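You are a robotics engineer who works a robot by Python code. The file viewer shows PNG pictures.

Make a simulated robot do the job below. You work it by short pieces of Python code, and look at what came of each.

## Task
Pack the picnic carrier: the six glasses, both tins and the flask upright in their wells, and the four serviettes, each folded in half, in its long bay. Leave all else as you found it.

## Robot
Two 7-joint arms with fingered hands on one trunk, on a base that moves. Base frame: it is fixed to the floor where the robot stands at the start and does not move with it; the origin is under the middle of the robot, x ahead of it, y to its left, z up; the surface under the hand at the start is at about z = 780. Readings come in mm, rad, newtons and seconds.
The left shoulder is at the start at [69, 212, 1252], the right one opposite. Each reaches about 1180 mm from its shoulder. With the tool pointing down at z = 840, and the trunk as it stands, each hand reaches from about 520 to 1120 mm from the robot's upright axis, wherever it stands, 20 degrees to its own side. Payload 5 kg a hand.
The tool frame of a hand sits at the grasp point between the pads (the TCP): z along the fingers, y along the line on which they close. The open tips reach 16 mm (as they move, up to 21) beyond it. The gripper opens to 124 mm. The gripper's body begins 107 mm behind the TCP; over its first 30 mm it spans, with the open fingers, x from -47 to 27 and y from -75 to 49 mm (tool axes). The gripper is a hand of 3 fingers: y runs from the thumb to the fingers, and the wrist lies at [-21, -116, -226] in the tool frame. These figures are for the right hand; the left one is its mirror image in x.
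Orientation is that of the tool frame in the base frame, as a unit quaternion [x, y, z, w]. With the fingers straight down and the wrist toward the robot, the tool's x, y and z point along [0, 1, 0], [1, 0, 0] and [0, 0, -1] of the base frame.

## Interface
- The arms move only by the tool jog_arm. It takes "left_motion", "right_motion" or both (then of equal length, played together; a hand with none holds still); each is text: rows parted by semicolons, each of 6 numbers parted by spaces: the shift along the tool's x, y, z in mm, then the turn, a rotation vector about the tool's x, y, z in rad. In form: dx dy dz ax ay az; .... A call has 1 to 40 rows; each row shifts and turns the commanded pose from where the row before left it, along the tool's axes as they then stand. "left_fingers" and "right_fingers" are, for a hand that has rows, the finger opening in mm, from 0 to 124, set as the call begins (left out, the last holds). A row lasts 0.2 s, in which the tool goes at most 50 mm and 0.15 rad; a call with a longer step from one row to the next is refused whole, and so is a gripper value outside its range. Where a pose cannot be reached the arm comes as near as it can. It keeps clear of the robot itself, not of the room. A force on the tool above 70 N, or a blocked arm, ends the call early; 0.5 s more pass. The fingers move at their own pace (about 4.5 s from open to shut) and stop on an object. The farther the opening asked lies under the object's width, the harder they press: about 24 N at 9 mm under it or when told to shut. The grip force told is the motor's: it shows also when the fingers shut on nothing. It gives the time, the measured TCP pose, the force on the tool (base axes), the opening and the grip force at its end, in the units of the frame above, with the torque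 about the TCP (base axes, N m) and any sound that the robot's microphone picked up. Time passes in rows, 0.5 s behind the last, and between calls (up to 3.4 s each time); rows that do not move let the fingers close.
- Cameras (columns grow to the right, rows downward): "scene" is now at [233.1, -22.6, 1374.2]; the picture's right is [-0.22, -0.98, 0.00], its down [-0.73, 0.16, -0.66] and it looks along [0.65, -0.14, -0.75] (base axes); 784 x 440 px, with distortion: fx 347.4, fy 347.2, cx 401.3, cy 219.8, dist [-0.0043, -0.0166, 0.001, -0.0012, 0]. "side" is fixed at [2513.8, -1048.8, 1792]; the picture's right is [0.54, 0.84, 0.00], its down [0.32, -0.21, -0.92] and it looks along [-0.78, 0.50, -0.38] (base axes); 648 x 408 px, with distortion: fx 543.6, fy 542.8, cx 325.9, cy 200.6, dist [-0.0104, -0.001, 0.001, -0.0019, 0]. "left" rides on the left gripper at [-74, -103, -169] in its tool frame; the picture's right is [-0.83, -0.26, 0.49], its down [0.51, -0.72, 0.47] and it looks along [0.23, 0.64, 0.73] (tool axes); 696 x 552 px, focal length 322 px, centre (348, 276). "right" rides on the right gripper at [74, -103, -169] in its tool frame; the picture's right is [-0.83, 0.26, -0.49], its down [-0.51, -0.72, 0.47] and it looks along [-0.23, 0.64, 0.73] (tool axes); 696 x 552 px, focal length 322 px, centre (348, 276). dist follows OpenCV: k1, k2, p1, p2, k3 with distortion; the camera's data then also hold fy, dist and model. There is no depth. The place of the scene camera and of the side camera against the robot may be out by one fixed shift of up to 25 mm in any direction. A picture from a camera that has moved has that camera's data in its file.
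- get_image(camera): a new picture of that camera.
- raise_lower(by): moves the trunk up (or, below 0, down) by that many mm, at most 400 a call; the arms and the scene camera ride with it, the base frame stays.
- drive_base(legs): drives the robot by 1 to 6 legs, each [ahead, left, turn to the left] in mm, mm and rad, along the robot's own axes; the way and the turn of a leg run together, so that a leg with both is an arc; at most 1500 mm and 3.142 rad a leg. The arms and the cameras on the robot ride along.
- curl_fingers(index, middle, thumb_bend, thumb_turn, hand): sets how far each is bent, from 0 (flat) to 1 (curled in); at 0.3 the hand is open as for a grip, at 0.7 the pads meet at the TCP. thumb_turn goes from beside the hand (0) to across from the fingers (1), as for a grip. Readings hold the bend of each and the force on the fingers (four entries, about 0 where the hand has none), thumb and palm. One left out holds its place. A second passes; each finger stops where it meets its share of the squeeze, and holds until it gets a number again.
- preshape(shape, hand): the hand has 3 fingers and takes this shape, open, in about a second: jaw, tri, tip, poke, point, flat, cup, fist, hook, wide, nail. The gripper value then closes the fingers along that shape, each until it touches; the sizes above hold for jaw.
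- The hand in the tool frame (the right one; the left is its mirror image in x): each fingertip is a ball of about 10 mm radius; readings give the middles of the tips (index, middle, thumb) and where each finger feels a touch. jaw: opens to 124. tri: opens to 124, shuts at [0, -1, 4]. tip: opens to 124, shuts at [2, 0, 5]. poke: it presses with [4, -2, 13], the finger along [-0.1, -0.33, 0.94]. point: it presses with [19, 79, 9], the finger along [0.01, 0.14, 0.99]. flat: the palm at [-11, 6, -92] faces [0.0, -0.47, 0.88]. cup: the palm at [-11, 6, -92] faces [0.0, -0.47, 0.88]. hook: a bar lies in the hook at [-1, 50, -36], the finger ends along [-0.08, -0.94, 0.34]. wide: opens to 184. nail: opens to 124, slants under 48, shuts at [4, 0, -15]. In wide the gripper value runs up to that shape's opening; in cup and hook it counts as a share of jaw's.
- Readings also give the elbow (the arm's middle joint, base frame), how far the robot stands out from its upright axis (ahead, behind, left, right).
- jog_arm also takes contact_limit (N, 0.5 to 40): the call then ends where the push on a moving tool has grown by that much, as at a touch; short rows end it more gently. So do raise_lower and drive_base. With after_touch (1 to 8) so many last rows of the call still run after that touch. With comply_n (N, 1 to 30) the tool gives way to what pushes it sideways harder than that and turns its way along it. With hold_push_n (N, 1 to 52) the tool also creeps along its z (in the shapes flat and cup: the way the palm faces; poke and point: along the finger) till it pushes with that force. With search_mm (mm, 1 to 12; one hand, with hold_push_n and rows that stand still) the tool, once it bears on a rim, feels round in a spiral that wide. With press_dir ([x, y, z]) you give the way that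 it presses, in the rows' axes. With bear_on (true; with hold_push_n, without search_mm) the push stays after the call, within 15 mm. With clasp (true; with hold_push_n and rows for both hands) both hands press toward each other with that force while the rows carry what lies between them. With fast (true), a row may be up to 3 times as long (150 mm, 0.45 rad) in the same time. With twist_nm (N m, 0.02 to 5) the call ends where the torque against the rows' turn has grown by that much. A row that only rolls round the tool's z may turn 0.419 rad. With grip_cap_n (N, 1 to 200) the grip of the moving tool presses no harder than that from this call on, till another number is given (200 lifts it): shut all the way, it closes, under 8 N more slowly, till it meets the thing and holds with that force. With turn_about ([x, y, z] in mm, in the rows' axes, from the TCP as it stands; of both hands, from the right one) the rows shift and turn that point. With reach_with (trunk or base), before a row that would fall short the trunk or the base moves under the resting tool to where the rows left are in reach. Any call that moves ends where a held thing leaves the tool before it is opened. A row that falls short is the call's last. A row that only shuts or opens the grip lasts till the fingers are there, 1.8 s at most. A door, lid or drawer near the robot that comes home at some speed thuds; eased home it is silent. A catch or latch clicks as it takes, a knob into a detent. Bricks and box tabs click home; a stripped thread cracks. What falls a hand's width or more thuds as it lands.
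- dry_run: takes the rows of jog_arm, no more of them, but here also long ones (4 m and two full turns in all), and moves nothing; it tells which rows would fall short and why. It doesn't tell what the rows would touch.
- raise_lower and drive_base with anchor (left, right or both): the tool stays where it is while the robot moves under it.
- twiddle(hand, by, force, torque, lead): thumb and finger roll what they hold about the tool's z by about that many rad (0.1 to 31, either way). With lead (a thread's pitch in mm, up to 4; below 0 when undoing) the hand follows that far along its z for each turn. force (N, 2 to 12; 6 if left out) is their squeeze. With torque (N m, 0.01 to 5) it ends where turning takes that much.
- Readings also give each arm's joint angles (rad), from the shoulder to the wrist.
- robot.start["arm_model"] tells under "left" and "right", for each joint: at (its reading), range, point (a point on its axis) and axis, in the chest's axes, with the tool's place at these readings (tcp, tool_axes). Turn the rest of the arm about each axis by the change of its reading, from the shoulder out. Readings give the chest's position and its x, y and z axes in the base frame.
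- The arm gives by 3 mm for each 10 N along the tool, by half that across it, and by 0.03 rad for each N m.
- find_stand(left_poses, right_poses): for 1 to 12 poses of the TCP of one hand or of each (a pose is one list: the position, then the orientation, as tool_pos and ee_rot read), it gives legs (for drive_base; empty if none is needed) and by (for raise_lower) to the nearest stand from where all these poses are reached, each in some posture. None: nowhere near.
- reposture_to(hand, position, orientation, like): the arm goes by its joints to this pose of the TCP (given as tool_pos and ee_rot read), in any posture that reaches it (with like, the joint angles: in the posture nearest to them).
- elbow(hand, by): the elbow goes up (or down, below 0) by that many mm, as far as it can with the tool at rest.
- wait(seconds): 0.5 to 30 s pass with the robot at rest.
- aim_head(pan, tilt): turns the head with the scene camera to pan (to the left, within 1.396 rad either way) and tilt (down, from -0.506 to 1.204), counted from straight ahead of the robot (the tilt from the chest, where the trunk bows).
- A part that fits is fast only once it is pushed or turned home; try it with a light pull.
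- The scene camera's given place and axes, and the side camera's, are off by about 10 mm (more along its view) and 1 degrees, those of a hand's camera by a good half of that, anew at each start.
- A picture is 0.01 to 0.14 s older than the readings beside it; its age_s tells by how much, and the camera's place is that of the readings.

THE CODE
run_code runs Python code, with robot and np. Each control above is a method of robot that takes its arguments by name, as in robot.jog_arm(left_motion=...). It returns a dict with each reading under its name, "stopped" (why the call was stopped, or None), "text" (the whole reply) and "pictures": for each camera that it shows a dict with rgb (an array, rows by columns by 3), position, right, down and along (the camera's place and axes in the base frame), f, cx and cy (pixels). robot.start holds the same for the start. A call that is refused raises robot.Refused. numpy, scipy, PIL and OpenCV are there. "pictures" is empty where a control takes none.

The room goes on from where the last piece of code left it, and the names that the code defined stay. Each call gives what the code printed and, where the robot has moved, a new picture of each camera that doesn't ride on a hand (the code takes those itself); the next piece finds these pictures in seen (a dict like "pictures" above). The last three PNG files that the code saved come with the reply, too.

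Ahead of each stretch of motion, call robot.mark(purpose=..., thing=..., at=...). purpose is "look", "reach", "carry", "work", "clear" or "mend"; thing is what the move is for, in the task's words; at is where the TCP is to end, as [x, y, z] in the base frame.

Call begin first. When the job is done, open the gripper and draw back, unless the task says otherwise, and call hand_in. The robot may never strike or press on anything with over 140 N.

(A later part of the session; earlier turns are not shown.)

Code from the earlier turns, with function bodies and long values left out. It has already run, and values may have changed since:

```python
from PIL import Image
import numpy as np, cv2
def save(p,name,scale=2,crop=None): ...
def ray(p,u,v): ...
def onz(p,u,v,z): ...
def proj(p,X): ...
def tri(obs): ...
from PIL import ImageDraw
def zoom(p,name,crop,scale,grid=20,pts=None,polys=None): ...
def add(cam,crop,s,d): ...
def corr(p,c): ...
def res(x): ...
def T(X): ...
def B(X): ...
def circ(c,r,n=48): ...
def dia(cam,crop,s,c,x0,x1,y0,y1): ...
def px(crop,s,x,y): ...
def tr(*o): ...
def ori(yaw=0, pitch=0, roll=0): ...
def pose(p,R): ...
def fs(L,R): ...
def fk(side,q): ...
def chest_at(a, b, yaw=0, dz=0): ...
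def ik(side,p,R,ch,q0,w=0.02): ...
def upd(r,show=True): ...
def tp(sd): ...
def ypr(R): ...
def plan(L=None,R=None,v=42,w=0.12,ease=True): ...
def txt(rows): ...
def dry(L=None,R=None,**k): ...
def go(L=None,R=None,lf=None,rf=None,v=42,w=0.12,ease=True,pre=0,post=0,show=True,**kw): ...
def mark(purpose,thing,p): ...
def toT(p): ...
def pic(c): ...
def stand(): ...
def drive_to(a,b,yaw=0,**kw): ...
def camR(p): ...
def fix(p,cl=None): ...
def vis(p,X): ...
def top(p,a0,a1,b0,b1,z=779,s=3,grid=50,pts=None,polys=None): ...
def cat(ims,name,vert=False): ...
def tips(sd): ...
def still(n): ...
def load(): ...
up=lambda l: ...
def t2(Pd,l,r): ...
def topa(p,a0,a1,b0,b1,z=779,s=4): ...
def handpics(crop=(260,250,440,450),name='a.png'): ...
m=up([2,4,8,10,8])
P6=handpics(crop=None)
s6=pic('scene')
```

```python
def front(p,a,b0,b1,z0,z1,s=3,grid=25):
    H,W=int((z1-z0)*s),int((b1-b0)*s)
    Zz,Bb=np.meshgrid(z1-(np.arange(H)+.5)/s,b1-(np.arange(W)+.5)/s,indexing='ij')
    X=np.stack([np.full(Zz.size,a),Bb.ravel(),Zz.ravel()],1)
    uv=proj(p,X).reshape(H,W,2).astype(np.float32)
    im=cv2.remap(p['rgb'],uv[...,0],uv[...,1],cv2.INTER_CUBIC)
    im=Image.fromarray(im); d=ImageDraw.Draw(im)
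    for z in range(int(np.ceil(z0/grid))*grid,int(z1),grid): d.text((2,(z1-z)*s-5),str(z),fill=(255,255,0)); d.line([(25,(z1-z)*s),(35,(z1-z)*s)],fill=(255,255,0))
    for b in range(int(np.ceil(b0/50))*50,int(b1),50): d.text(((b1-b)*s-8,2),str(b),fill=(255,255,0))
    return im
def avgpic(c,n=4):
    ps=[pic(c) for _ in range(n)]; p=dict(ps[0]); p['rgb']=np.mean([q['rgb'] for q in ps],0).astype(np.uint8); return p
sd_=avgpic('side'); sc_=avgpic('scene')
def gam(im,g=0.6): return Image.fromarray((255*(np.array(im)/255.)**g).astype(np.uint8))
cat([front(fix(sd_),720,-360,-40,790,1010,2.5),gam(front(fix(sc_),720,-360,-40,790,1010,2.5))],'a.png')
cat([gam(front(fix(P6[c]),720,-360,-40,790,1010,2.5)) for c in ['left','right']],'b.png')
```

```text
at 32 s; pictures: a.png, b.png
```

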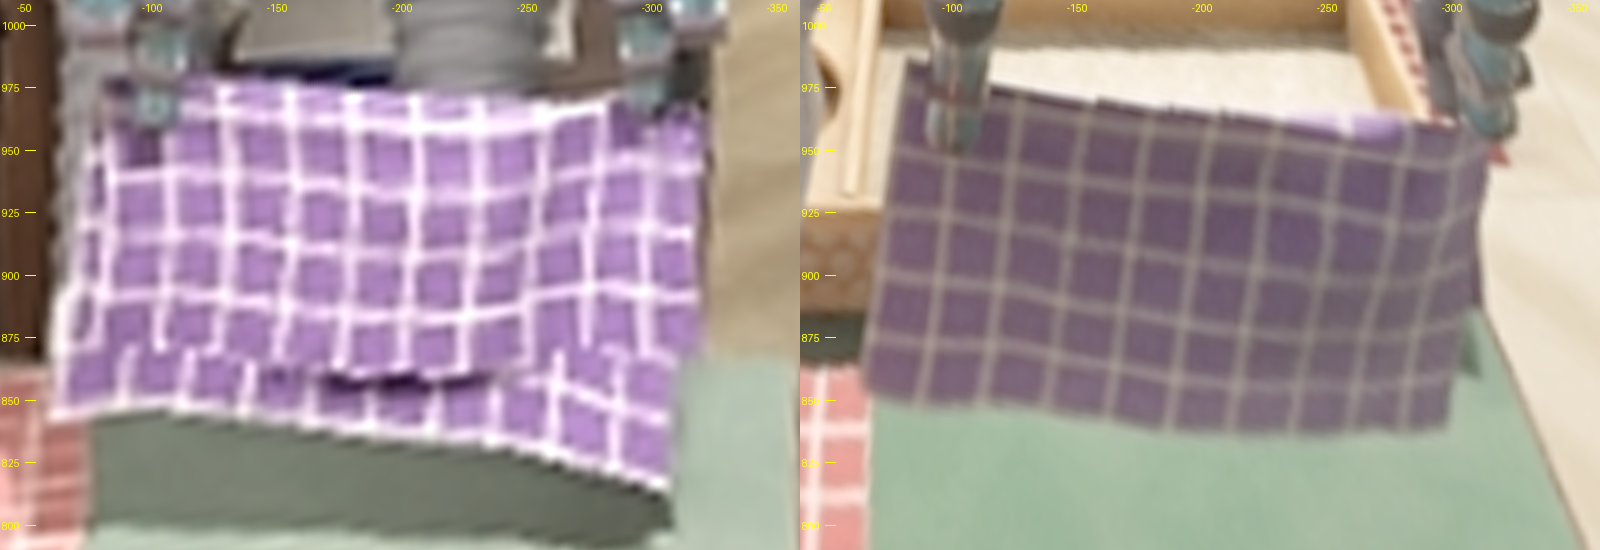

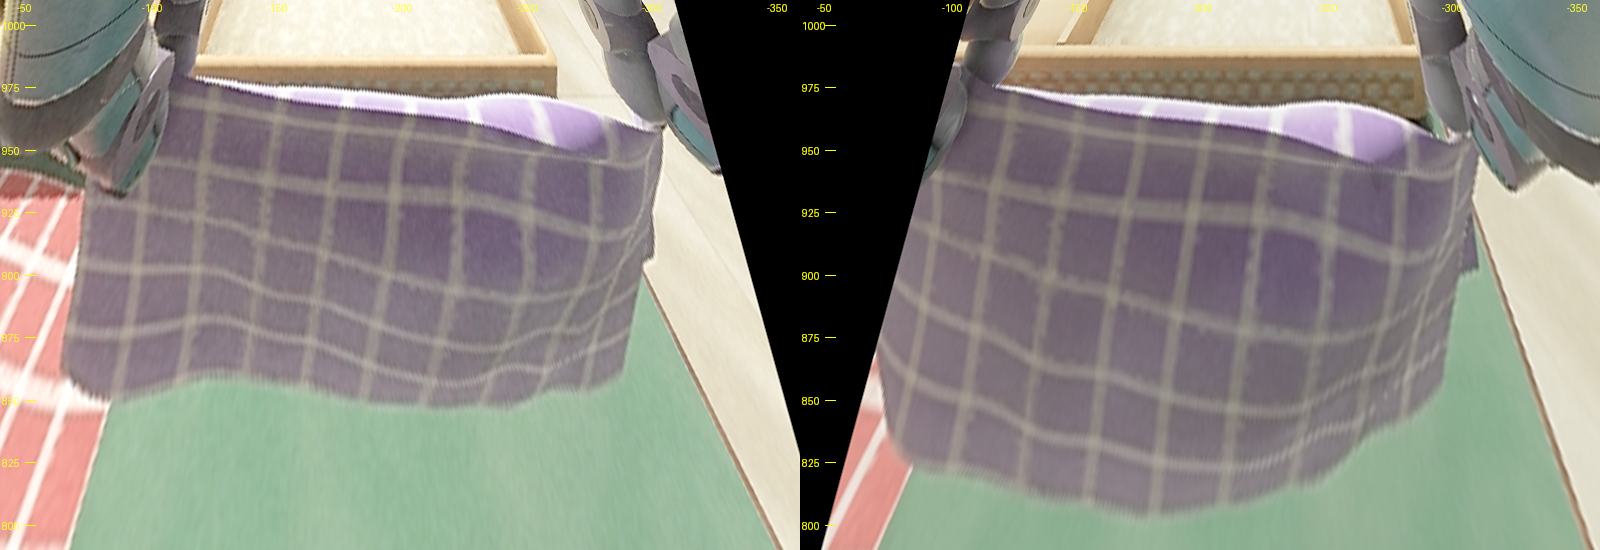

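```python
mark('mend','purple serviette',[645,-310,800])
go(L=[([775,-105,945],ori()),([715,-105,862],ori(0,3)),([668,-105,815],ori(0,6)),([645,-105,800],ori(0,6))],
   R=[([775,-310,945],ori()),([715,-310,862],ori(0,3)),([668,-310,815],ori(0,6)),([645,-310,799],ori(0,6))],v=[25,22,16,10])
P7=handpics(crop=None)
cat([top(fix(P7[c]),560,830,-370,-50,s=2.5,pts=tips(c)) for c in ['left','right']],'b.png')
```

```text
t 35.7 stopped: None
  left [ 645.7 -105.8  799.7] ypr [-0.3  6.2  0. ] F [-0.6 -0.1 -0.1] gap 0.0 grip 23.9 ff [0.0, 0.1, 0.0, 0.0, 0.0, 0.1] elb [278. 255. 840.]
  right [ 646.1 -309.1  799.2] ypr [-0.1  6.2  0. ] F [-0.2  0.1 -0.2] gap 0.0 grip 24.0 ff [0.1, 0.0, 0.0, 0.0, 0.0, 0.0] elb [ 193. -628.  912.]
  >> ["left joints allow a turn about the tool's z of: [4.538, -1.047]", "right joints allow a turn about the tool's z of: [1.047, -4.189]"]
at 36 s; pictures: scene, side, a.png, b.png
```

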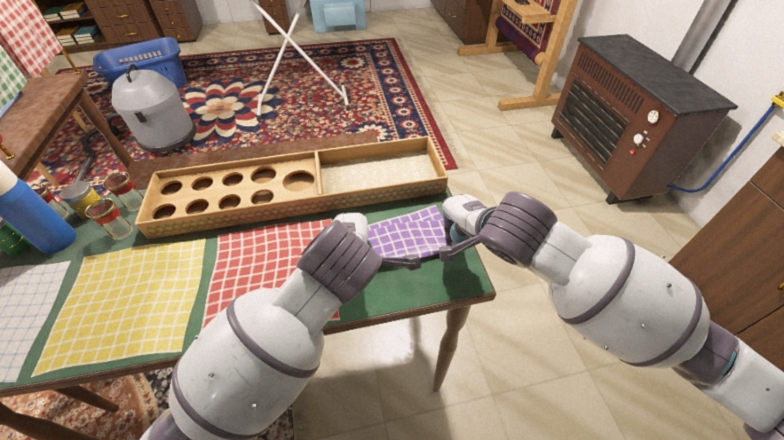

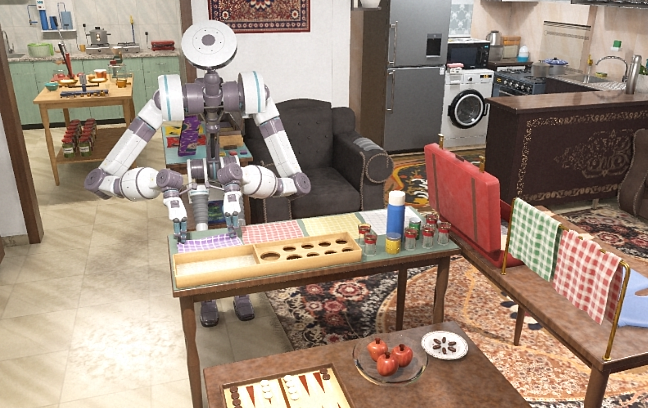

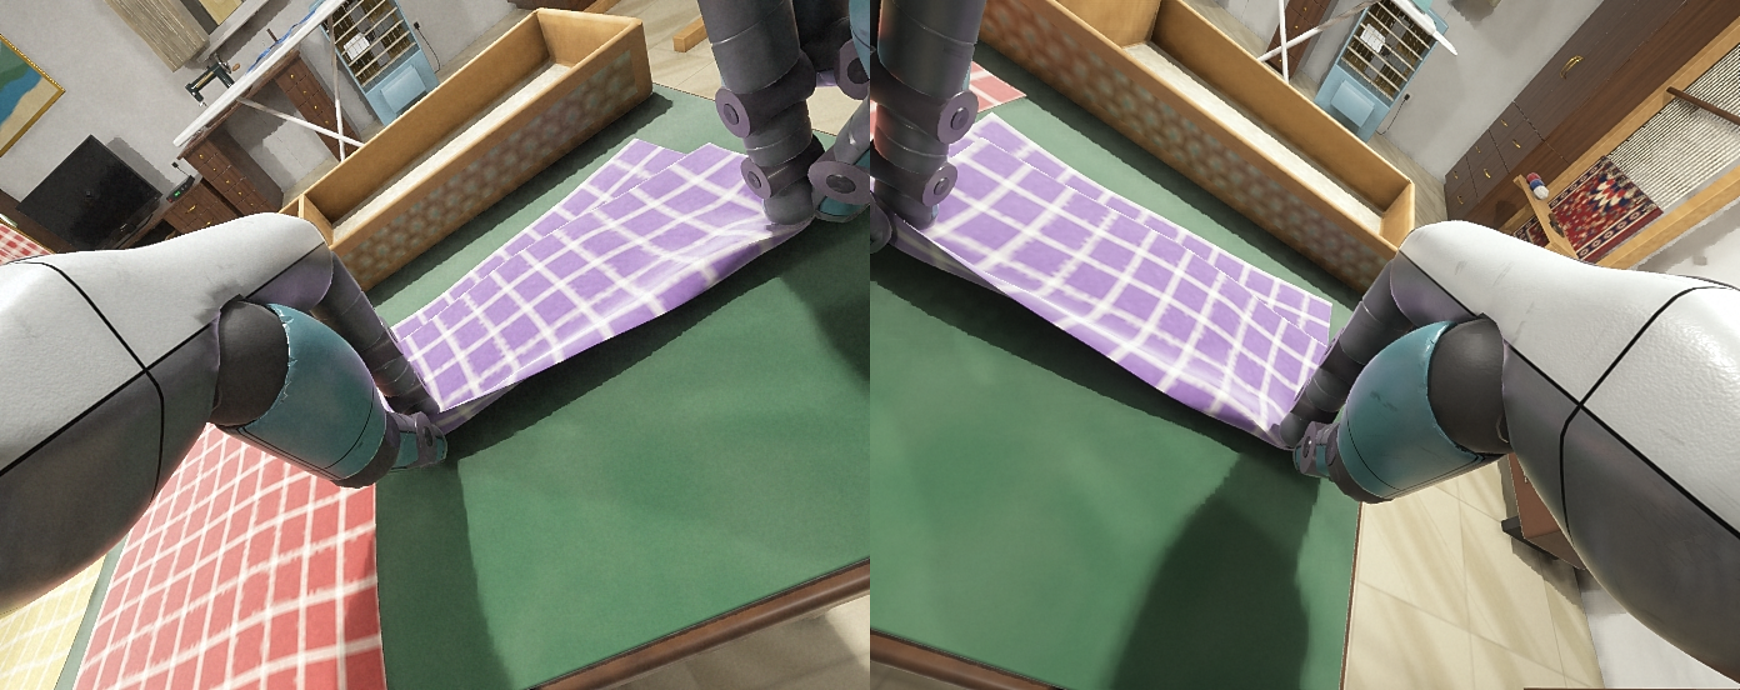

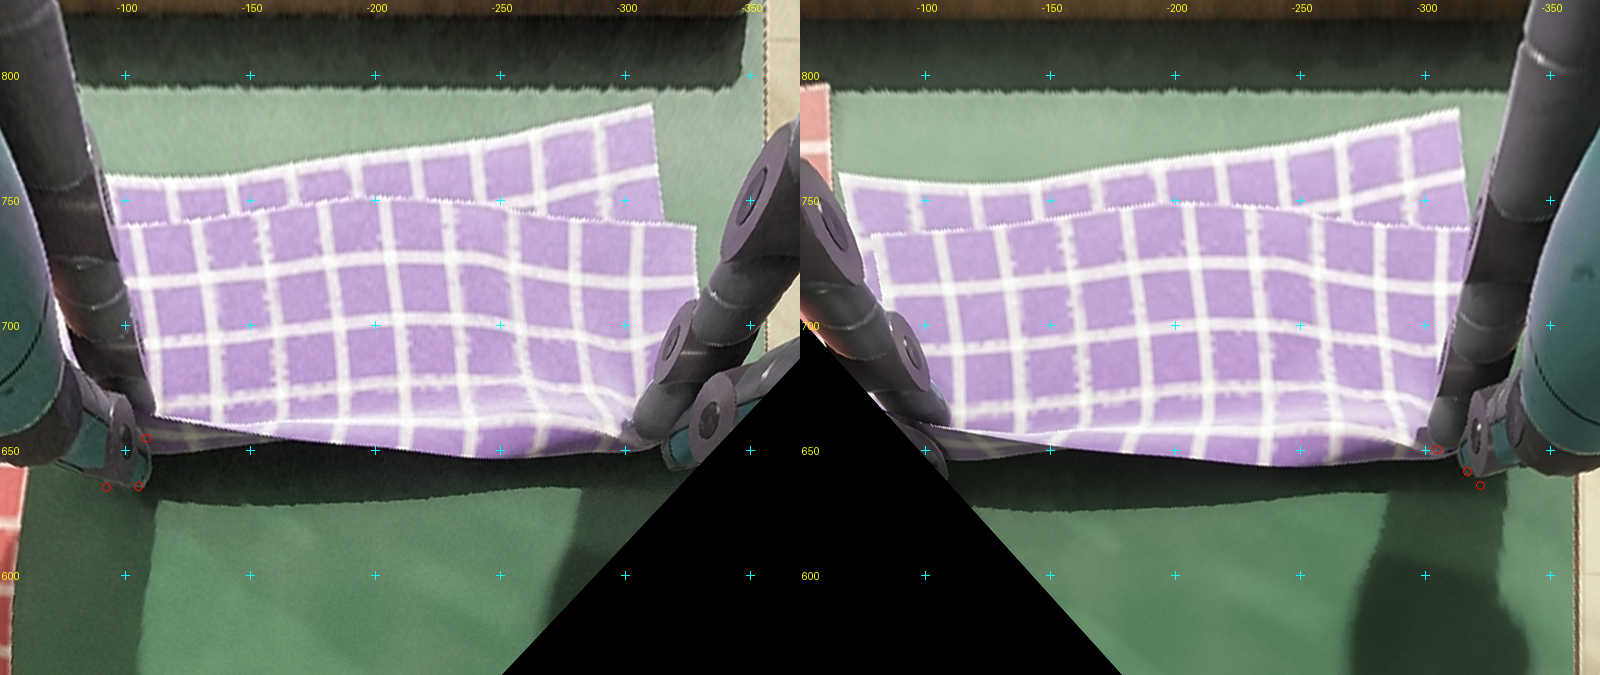

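```python
mark('carry','purple serviette',[945,-309,805])
def both(W,bl,br): return dict(L=[([a,bl,z],ori(0,p)) for a,z,p in W],R=[([a,br,z],ori(0,p)) for a,z,p in W])
W=[(690,875,3),(760,955,0),(825,965,0),(875,880,2),(920,824,4),(945,806,4)]
k=both(W,-105,-309); dry(**k)
go(**k,v=[25,28,25,22,16,10])
P8=handpics(crop=None)
cat([top(fix(P8[c]),790,1010,-370,-30,z=786,s=2.5,pts=tips(c)) for c in ['left','right']],'b.png')
s6=pic('side'); zoom(s6,'c.png',(160,200,280,295),8,grid=0)
```

```text
12 rows: every row is in reach
left fingertips at the last pose, as now bent (base frame): [[891.0, -354.0, 801.0], [880.0, -334.0, 877.0], [874.0, -346.0, 801.0]]
right fingertips at the last pose, as now bent (base frame): [[834.0, -544.0, 802.0], [819.0, -558.0, 877.0], [823.0, -553.0, 803.0]]
t 40.8 stopped: None
  left [ 944.2 -104.6  806.9] ypr [-0.1  4.  -0.3] F [-0.1  0.1  0.2] gap 0.0 grip 24.0 ff [0.0, 0.1, 0.0, 0.0, 0.1, 0.1] elb [449. 160. 951.]
  right [ 945.5 -309.   806.9] ypr [0.2 4.1 0.2] F [-0.3  0.2  0.1] gap 0.0 grip 23.8 ff [0.0, 0.0, 0.0, 0.0, 0.1, 0.0] elb [ 407. -493.  955.]
  >> ["left joints allow a turn about the tool's z of: [1.571, -1.571]", "right joints allow a turn about the tool's z of: [1.047, -1.745]"]
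at 42 s; pictures: scene, side, a.png, b.png, c.png
```

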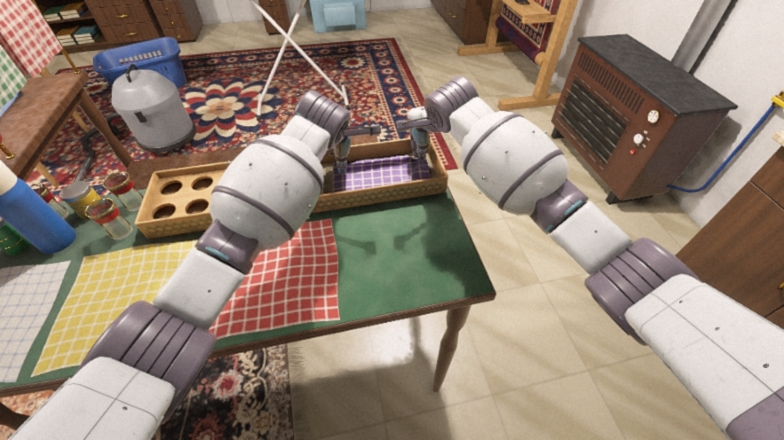

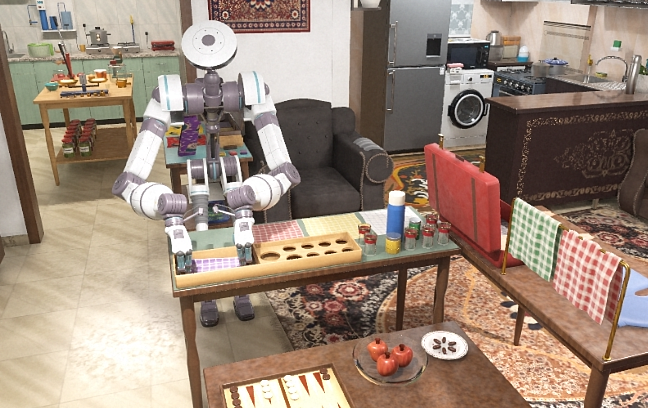

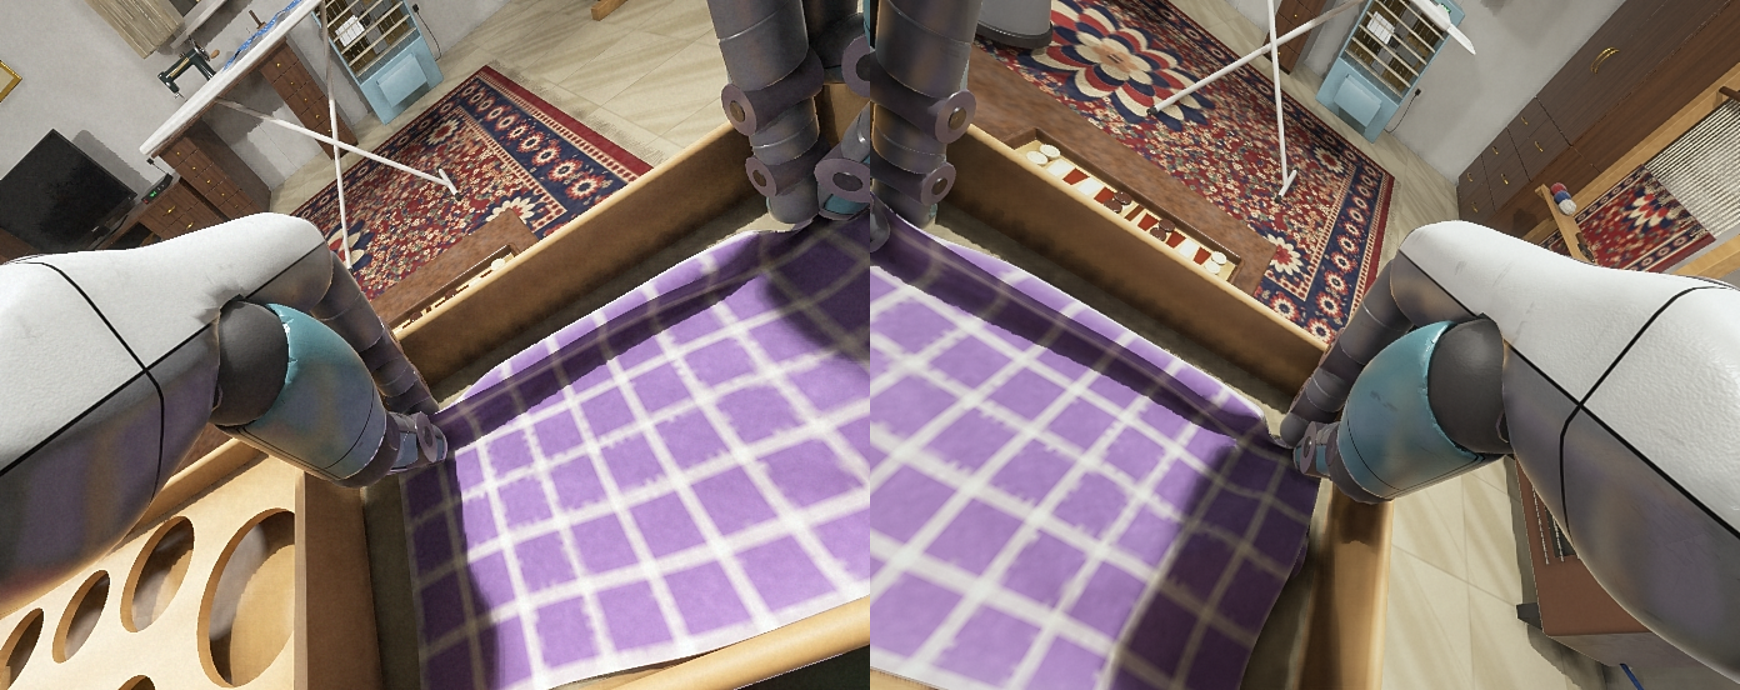

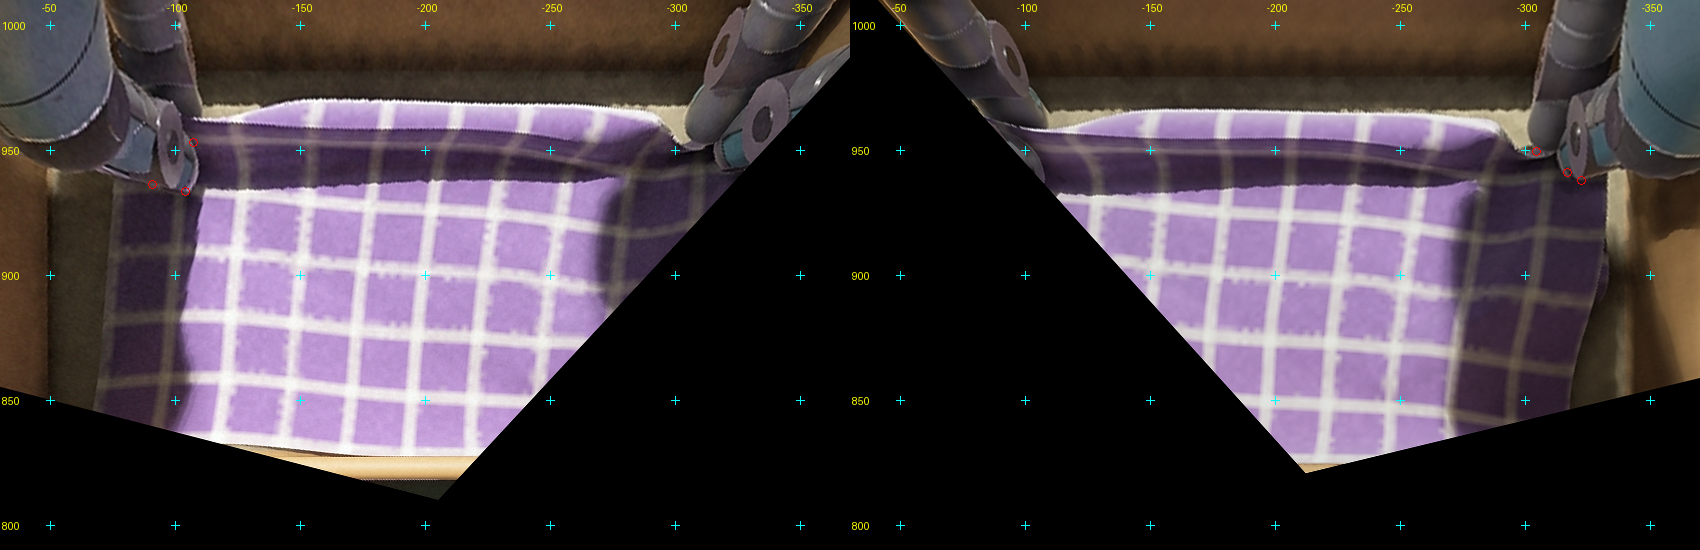

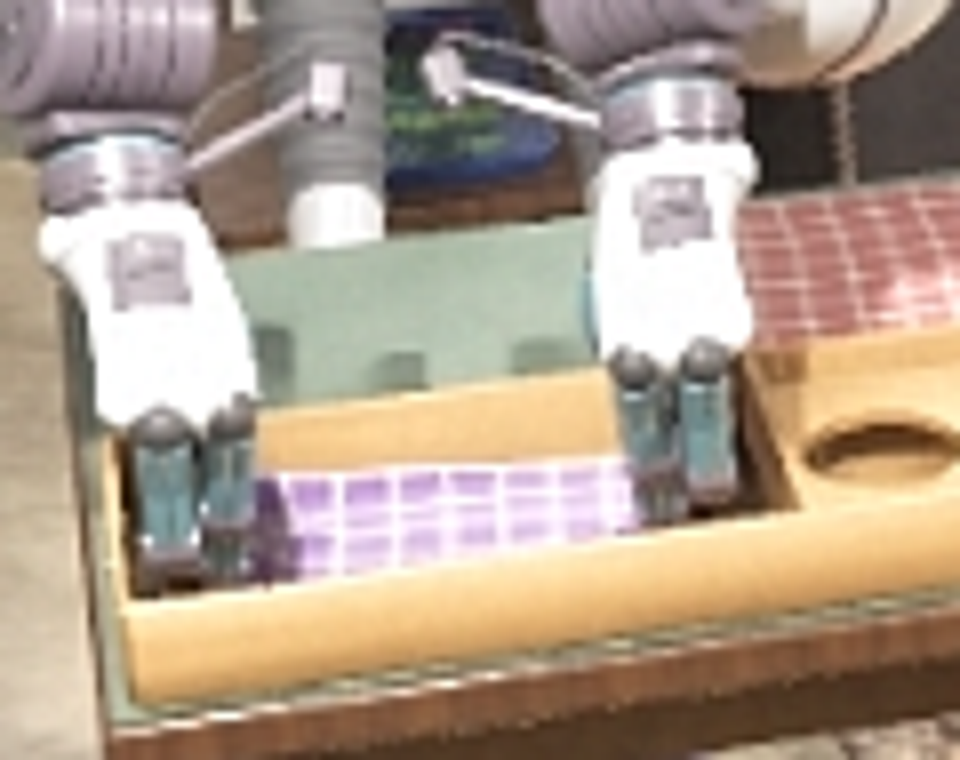

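```python
mark('clear','purple serviette',[935,-305,828])
go(**both([(943,808,4),(936,828,3)],-105,-309),lf=18,rf=18,pre=3,v=[3,10])
def baypics(z=786):
    Q=handpics(crop=None)
    cat([top(fix(Q[c]),790,1010,-370,-30,z=z,s=2.5,pts=tips(c)) for c in ['left','right']],'b.png')
    s6=pic('side'); zoom(s6,'c.png',(160,200,280,295),8,grid=0); return Q
P9=baypics()
```

```text
t 44.3 stopped: None
  left [ 936.1 -104.3  826.9] ypr [0.2 3.1 0.2] F [-0.  -0.2  0.5] gap 19.9 grip 0.1 ff [0.0, 0.0, 0.1, 0.0, 0.1, 0.0] elb [451. 162. 954.]
  right [ 935.3 -308.8  828.5] ypr [-0.3  3.2  0. ] F [-0.2  0.  -0.4] gap 17.6 grip 0.1 ff [0.0, 0.2, 0.0, 0.0, 0.1, 0.1] elb [ 407. -499.  959.]
  >> ["left joints allow a turn about the tool's z of: [1.745, -1.396]", "right joints allow a turn about the tool's z of: [1.047, -1.745]"]
at 44 s; pictures: scene, side, a.png, b.png, c.png
```

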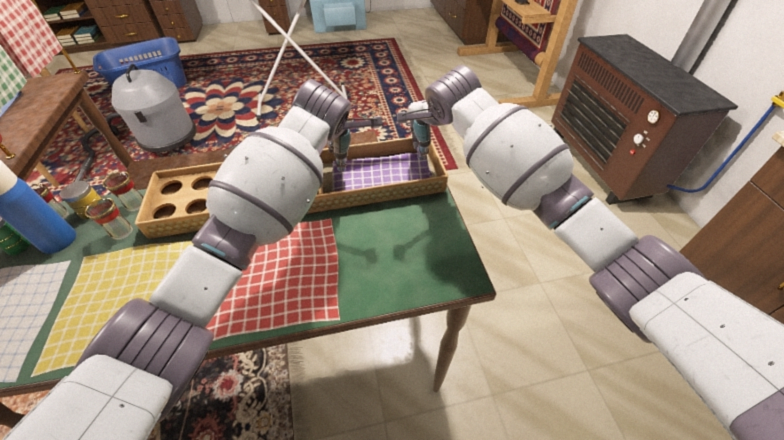

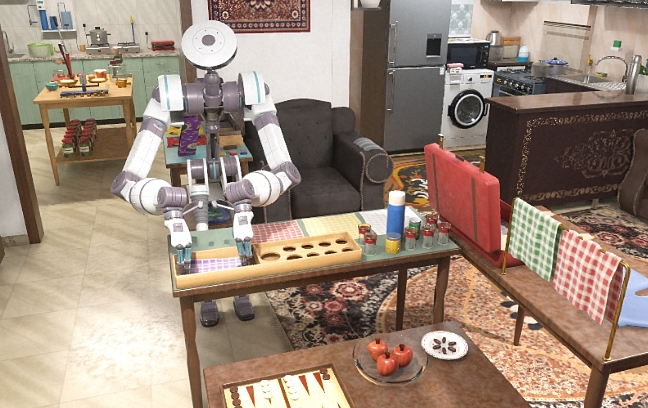

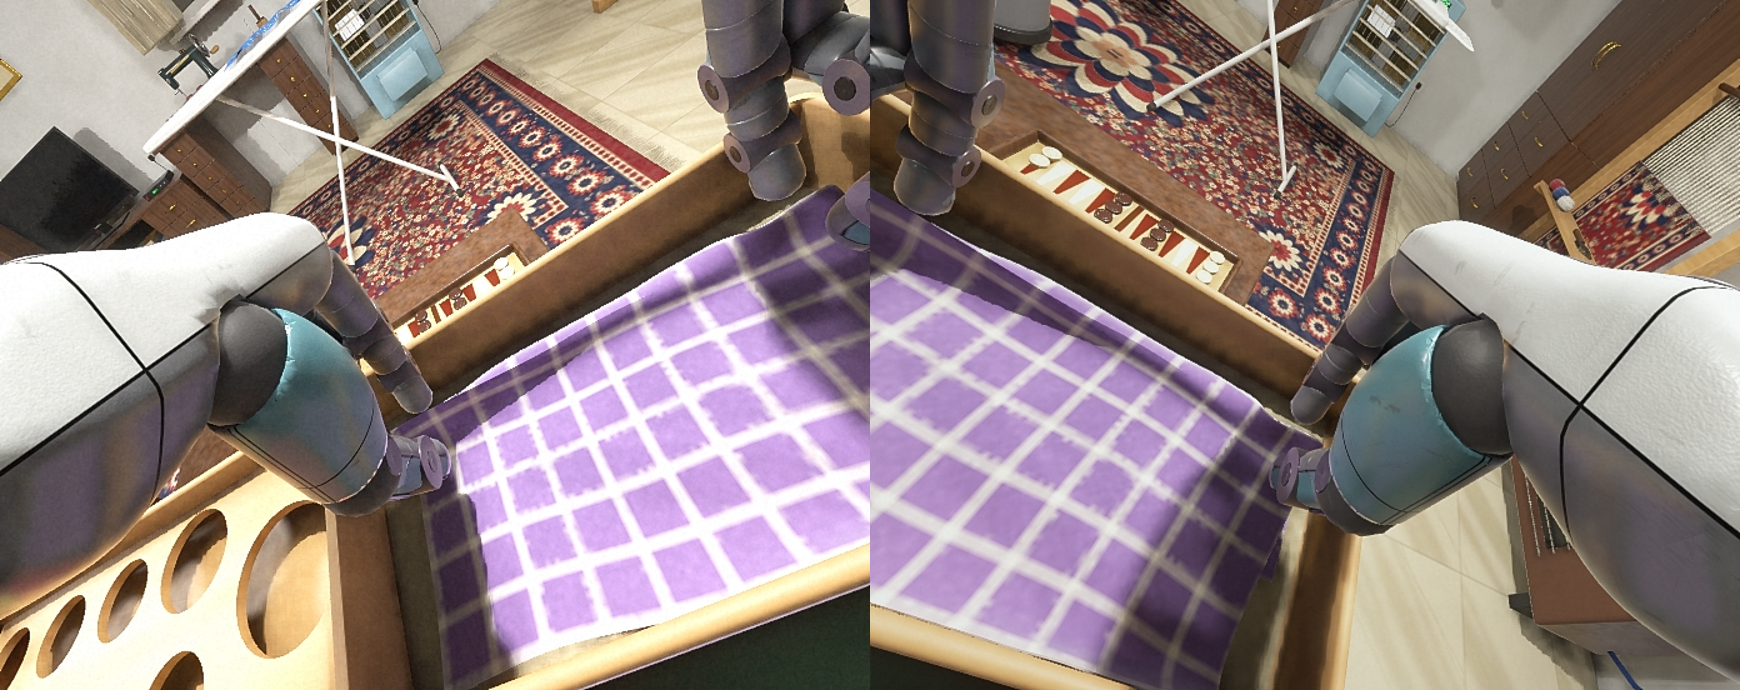

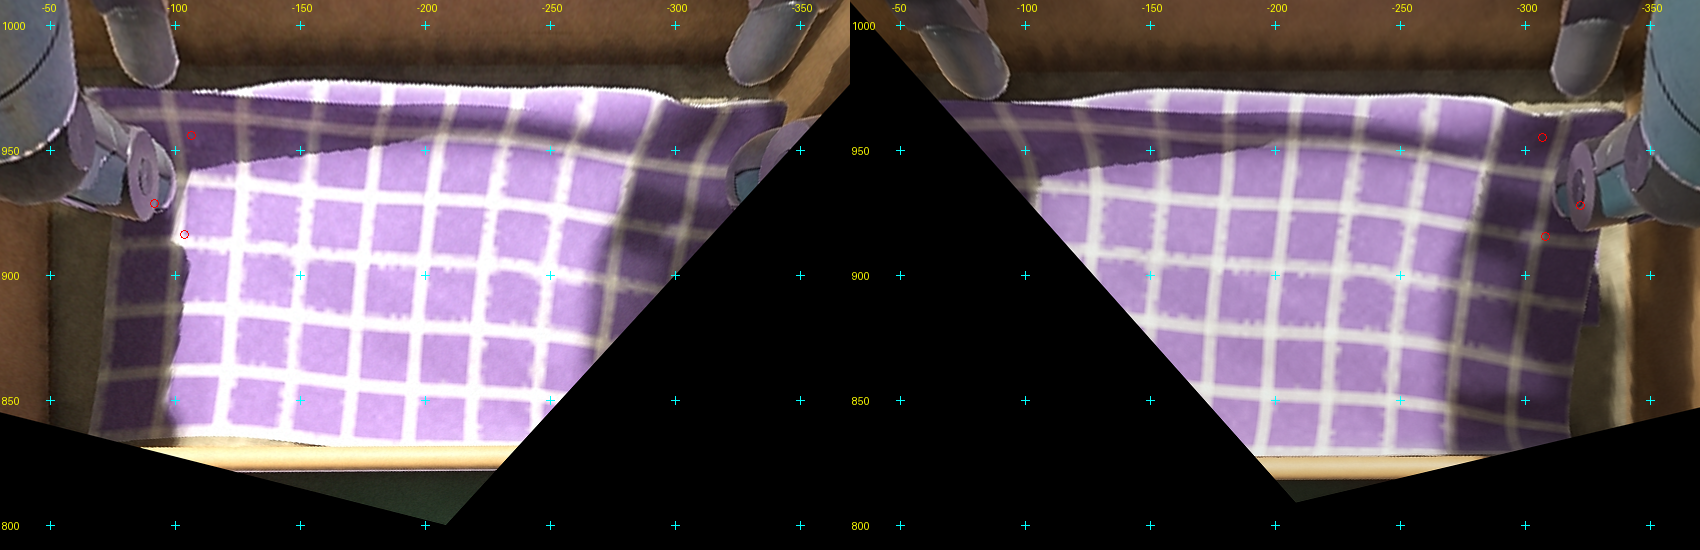

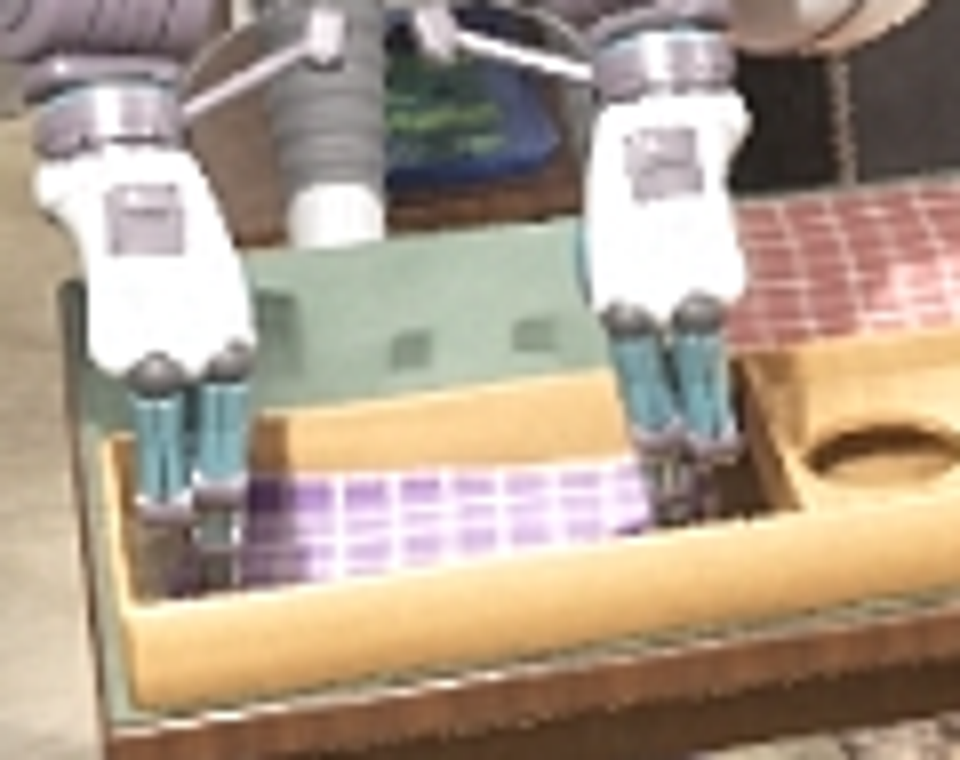

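```python
mark('mend','purple serviette',[912,-297,802])
go(L=[([905,-102,820],ori(0,-4)),([897,-100,805],ori(0,-6))],R=[([900,-298,820],ori(0,-4)),([891,-295,805],ori(0,-6))],v=[18,8],show=False)
upd(robot.jog_arm(left_motion=still(3),right_motion=still(3),hold_push_n=2)); load()
pl,Rl=tp('left'); pr,Rr=tp('right')
go(L=[(pl+[20,-1,0],ori(0,-6))],R=[(pr+[22,-2,0],ori(0,-6))],v=6,hold_push_n=2); load()
P9=baypics()
```

```text
t 46.7 stopped: None
  left [ 897.9 -100.5  803.7] ypr [-0.  -5.6 -0.2] F [0.3 0.4 1.8] gap 19.9 grip 0.1 ff [0.0, 0.1, 0.0, 0.0, 0.1, 0.1] elb [447. 167. 949.]
  right [ 891.5 -295.5  802.1] ypr [ 0.1 -5.9 -0.1] F [-0.1  0.1 -0.3] gap 17.6 grip 0.0 ff [0.0, 0.1, 0.0, 0.1, 0.0, 0.0] elb [ 405. -499.  955.]
  >> ['left_mean force: [0.08, -0.05, 0.45]', 'right_mean force: [0.06, 0.1, -0.37]', "left joints allow a turn about the tool's z of: [1.745, -0.873]", "right joints allow a turn about the tool's z of: [0.873, -1.745]"]
left [0.3 0.4 1.8] [-33. -30.   0.] a-offset 14.0 b-offset -21.8 [[-2.4, 19.4, 4.2], [13.0, -4.5, -56.2], [0.6, -20.2, 2.7]]
right [-0.1  0.1 -0.3] [  8. -29.   0.] a-offset 61.6 b-offset 13.7 [[1.8, 19.6, 4.9], [-13.3, -4.3, -57.2], [0.5, -20.2, 4.3]]
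t 48.2 stopped: None
  left [ 916.  -101.2  803.4] ypr [-0.  -6.  -0.2] F [-1.2 -0.1  2.5] gap 20.3 grip 0.0 ff [0.3, 0.0, 0.0, 0.1, 0.0, 0.0] elb [457. 155. 961.]
  right [ 912.4 -296.4  802. ] ypr [ 0.  -6.1  0.2] F [-2.1  0.5  3.3] gap 15.6 grip 0.0 ff [3.3, 0.0, 0.0, 0.0, 0.0, 0.0] elb [ 419. -486.  963.]
  >> ['right_touch: [[5.7, 20.1, 16.4], -, -]', "left joints allow a turn about the tool's z of: [1.571, -0.873]", "right joints allow a turn about the tool's z of: [0.873, -1.571]"]
left [-1.2 -0.1  2.5] [-11. -75.  20.] a-offset 37.4 b-offset -3.5 [[-1.7, 18.3, 5.2], [13.0, -4.5, -56.2], [0.6, -20.2, 2.7]]
right [-2.1  0.5  3.3] [ -3. -63.   0.] a-offset 28.7 b-offset -3.2 [[1.8, 17.3, 4.8], [-13.3, -4.3, -57.2], [0.5, -20.2, 4.3]]
at 48 s; pictures: scene, side, a.png, b.png, c.png
```

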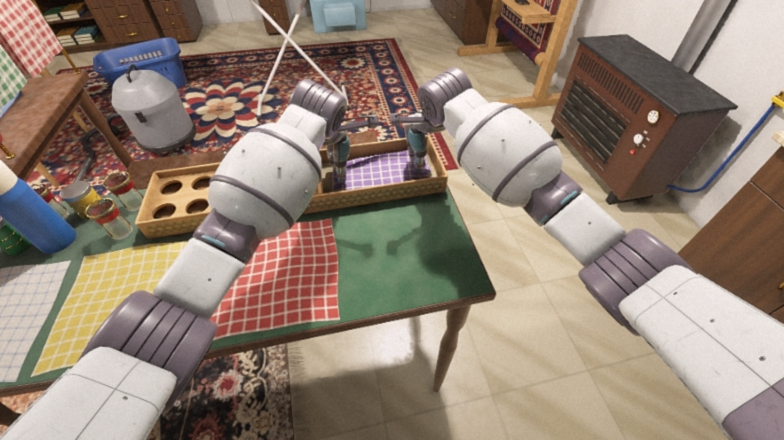

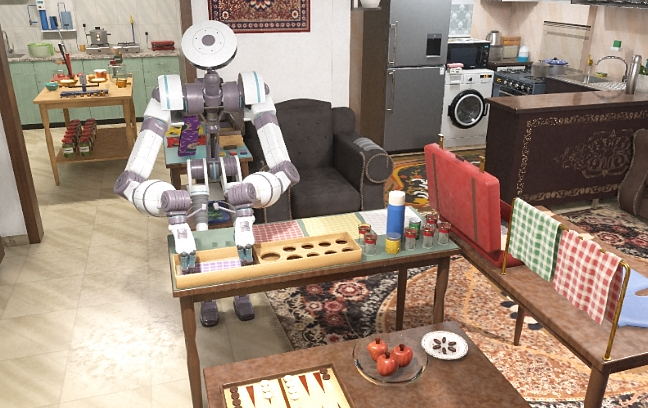

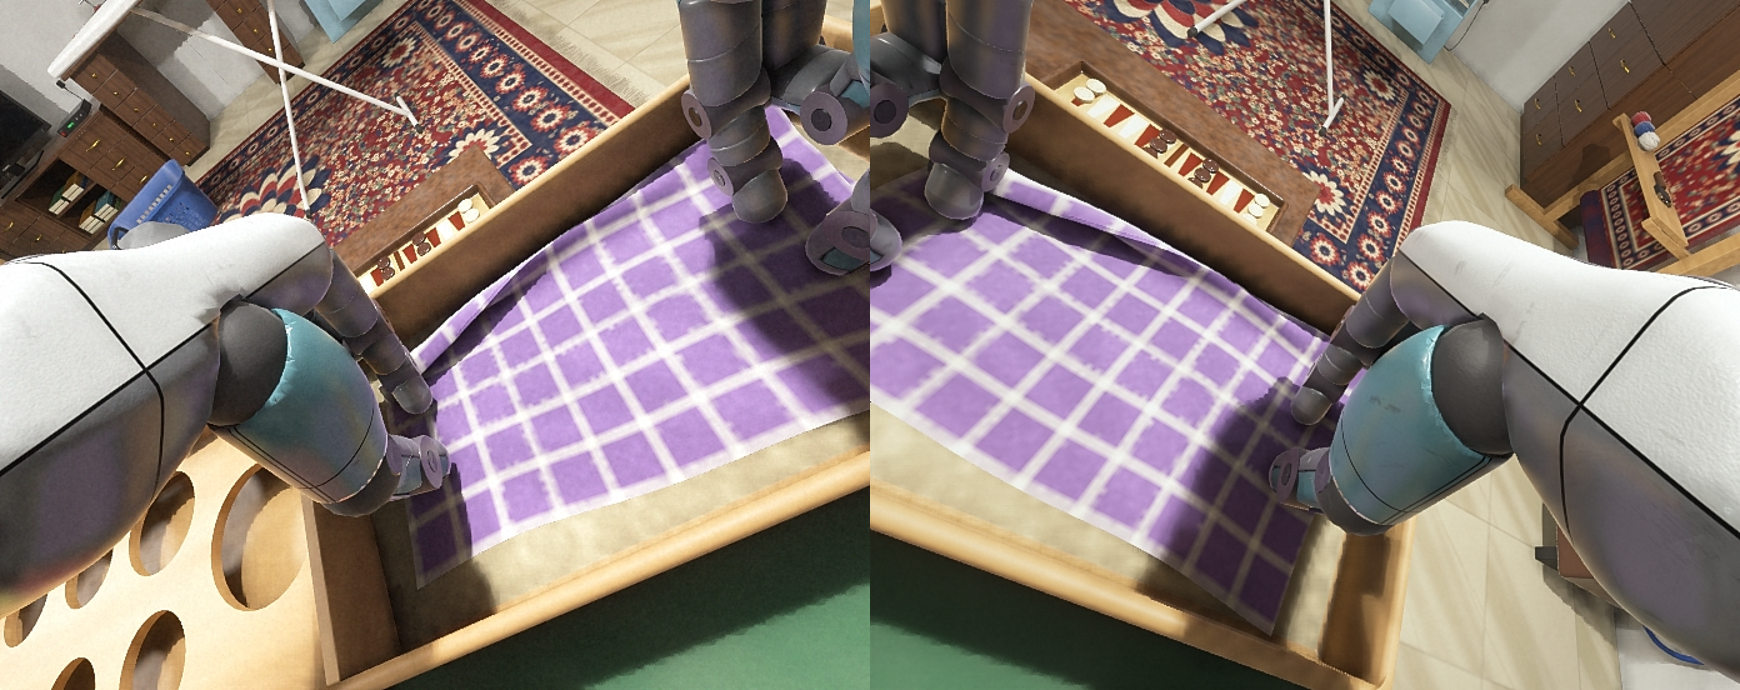

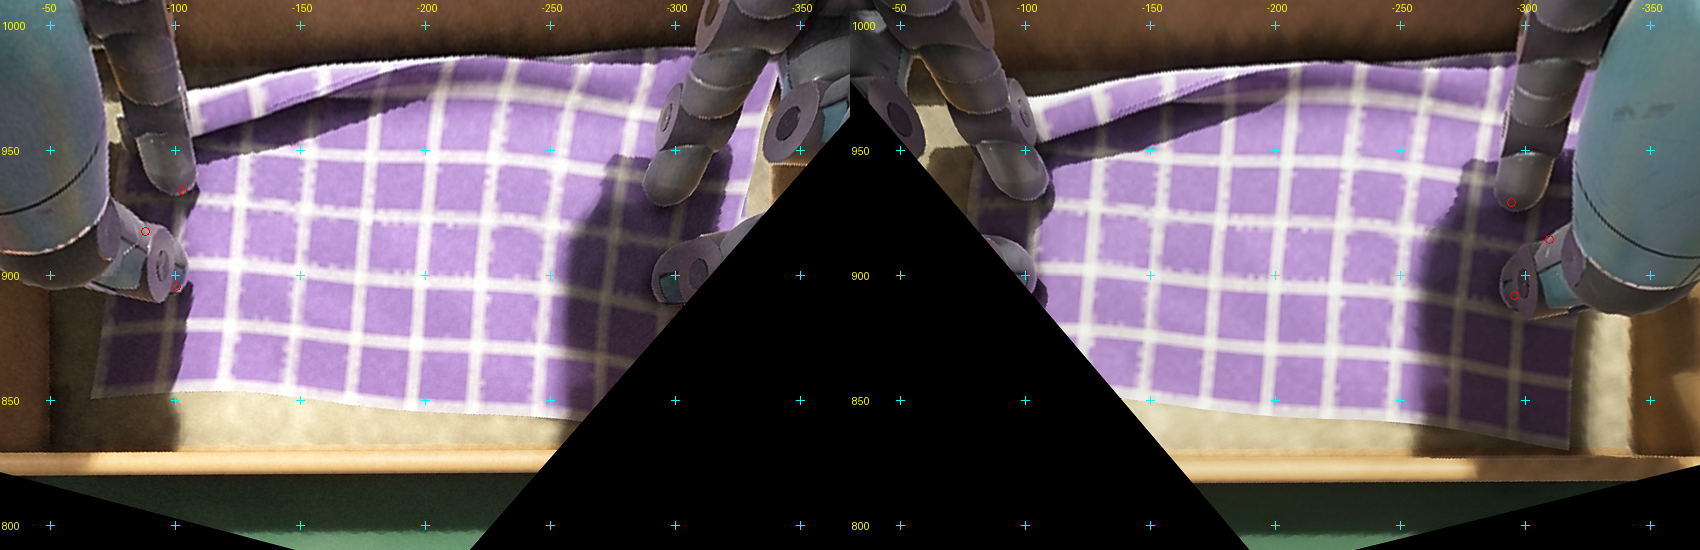

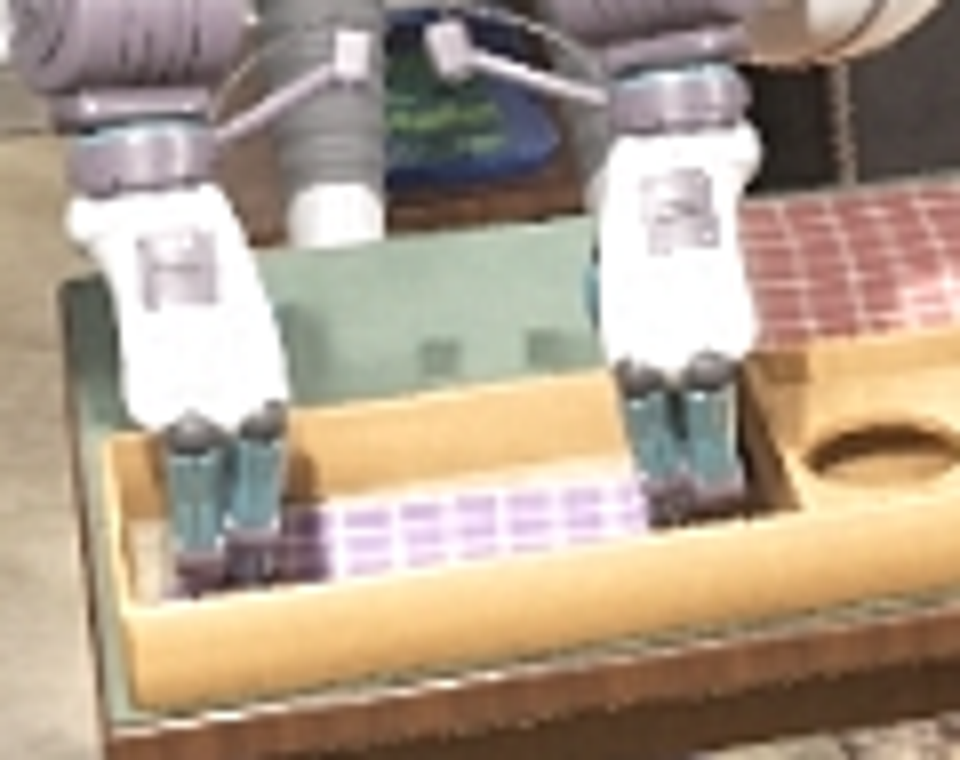

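```python
QL=avgpic('left',8); QR=avgpic('right',8)
def enh(im,lo=90,hi=240):
    g=np.array(im).astype(float)[...,1]; return Image.fromarray(np.clip((g-lo)/(hi-lo)*255,0,255).astype(np.uint8)).convert('RGB')
cat([enh(top(fix(QL),820,1000,-340,-50,z=786,s=5),120,200),enh(top(fix(QR),820,1000,-340,-50,z=786,s=5),115,195)],'a.png',vert=True)
cat([gam(Image.fromarray(QL['rgb']).crop((290,280,450,500)).resize((640,880),Image.BICUBIC),0.5),gam(Image.fromarray(QR['rgb']).crop((240,300,400,520)).resize((640,880),Image.BICUBIC),0.5)],'b.png')
```

```text
at 48 s; pictures: a.png, b.png
```

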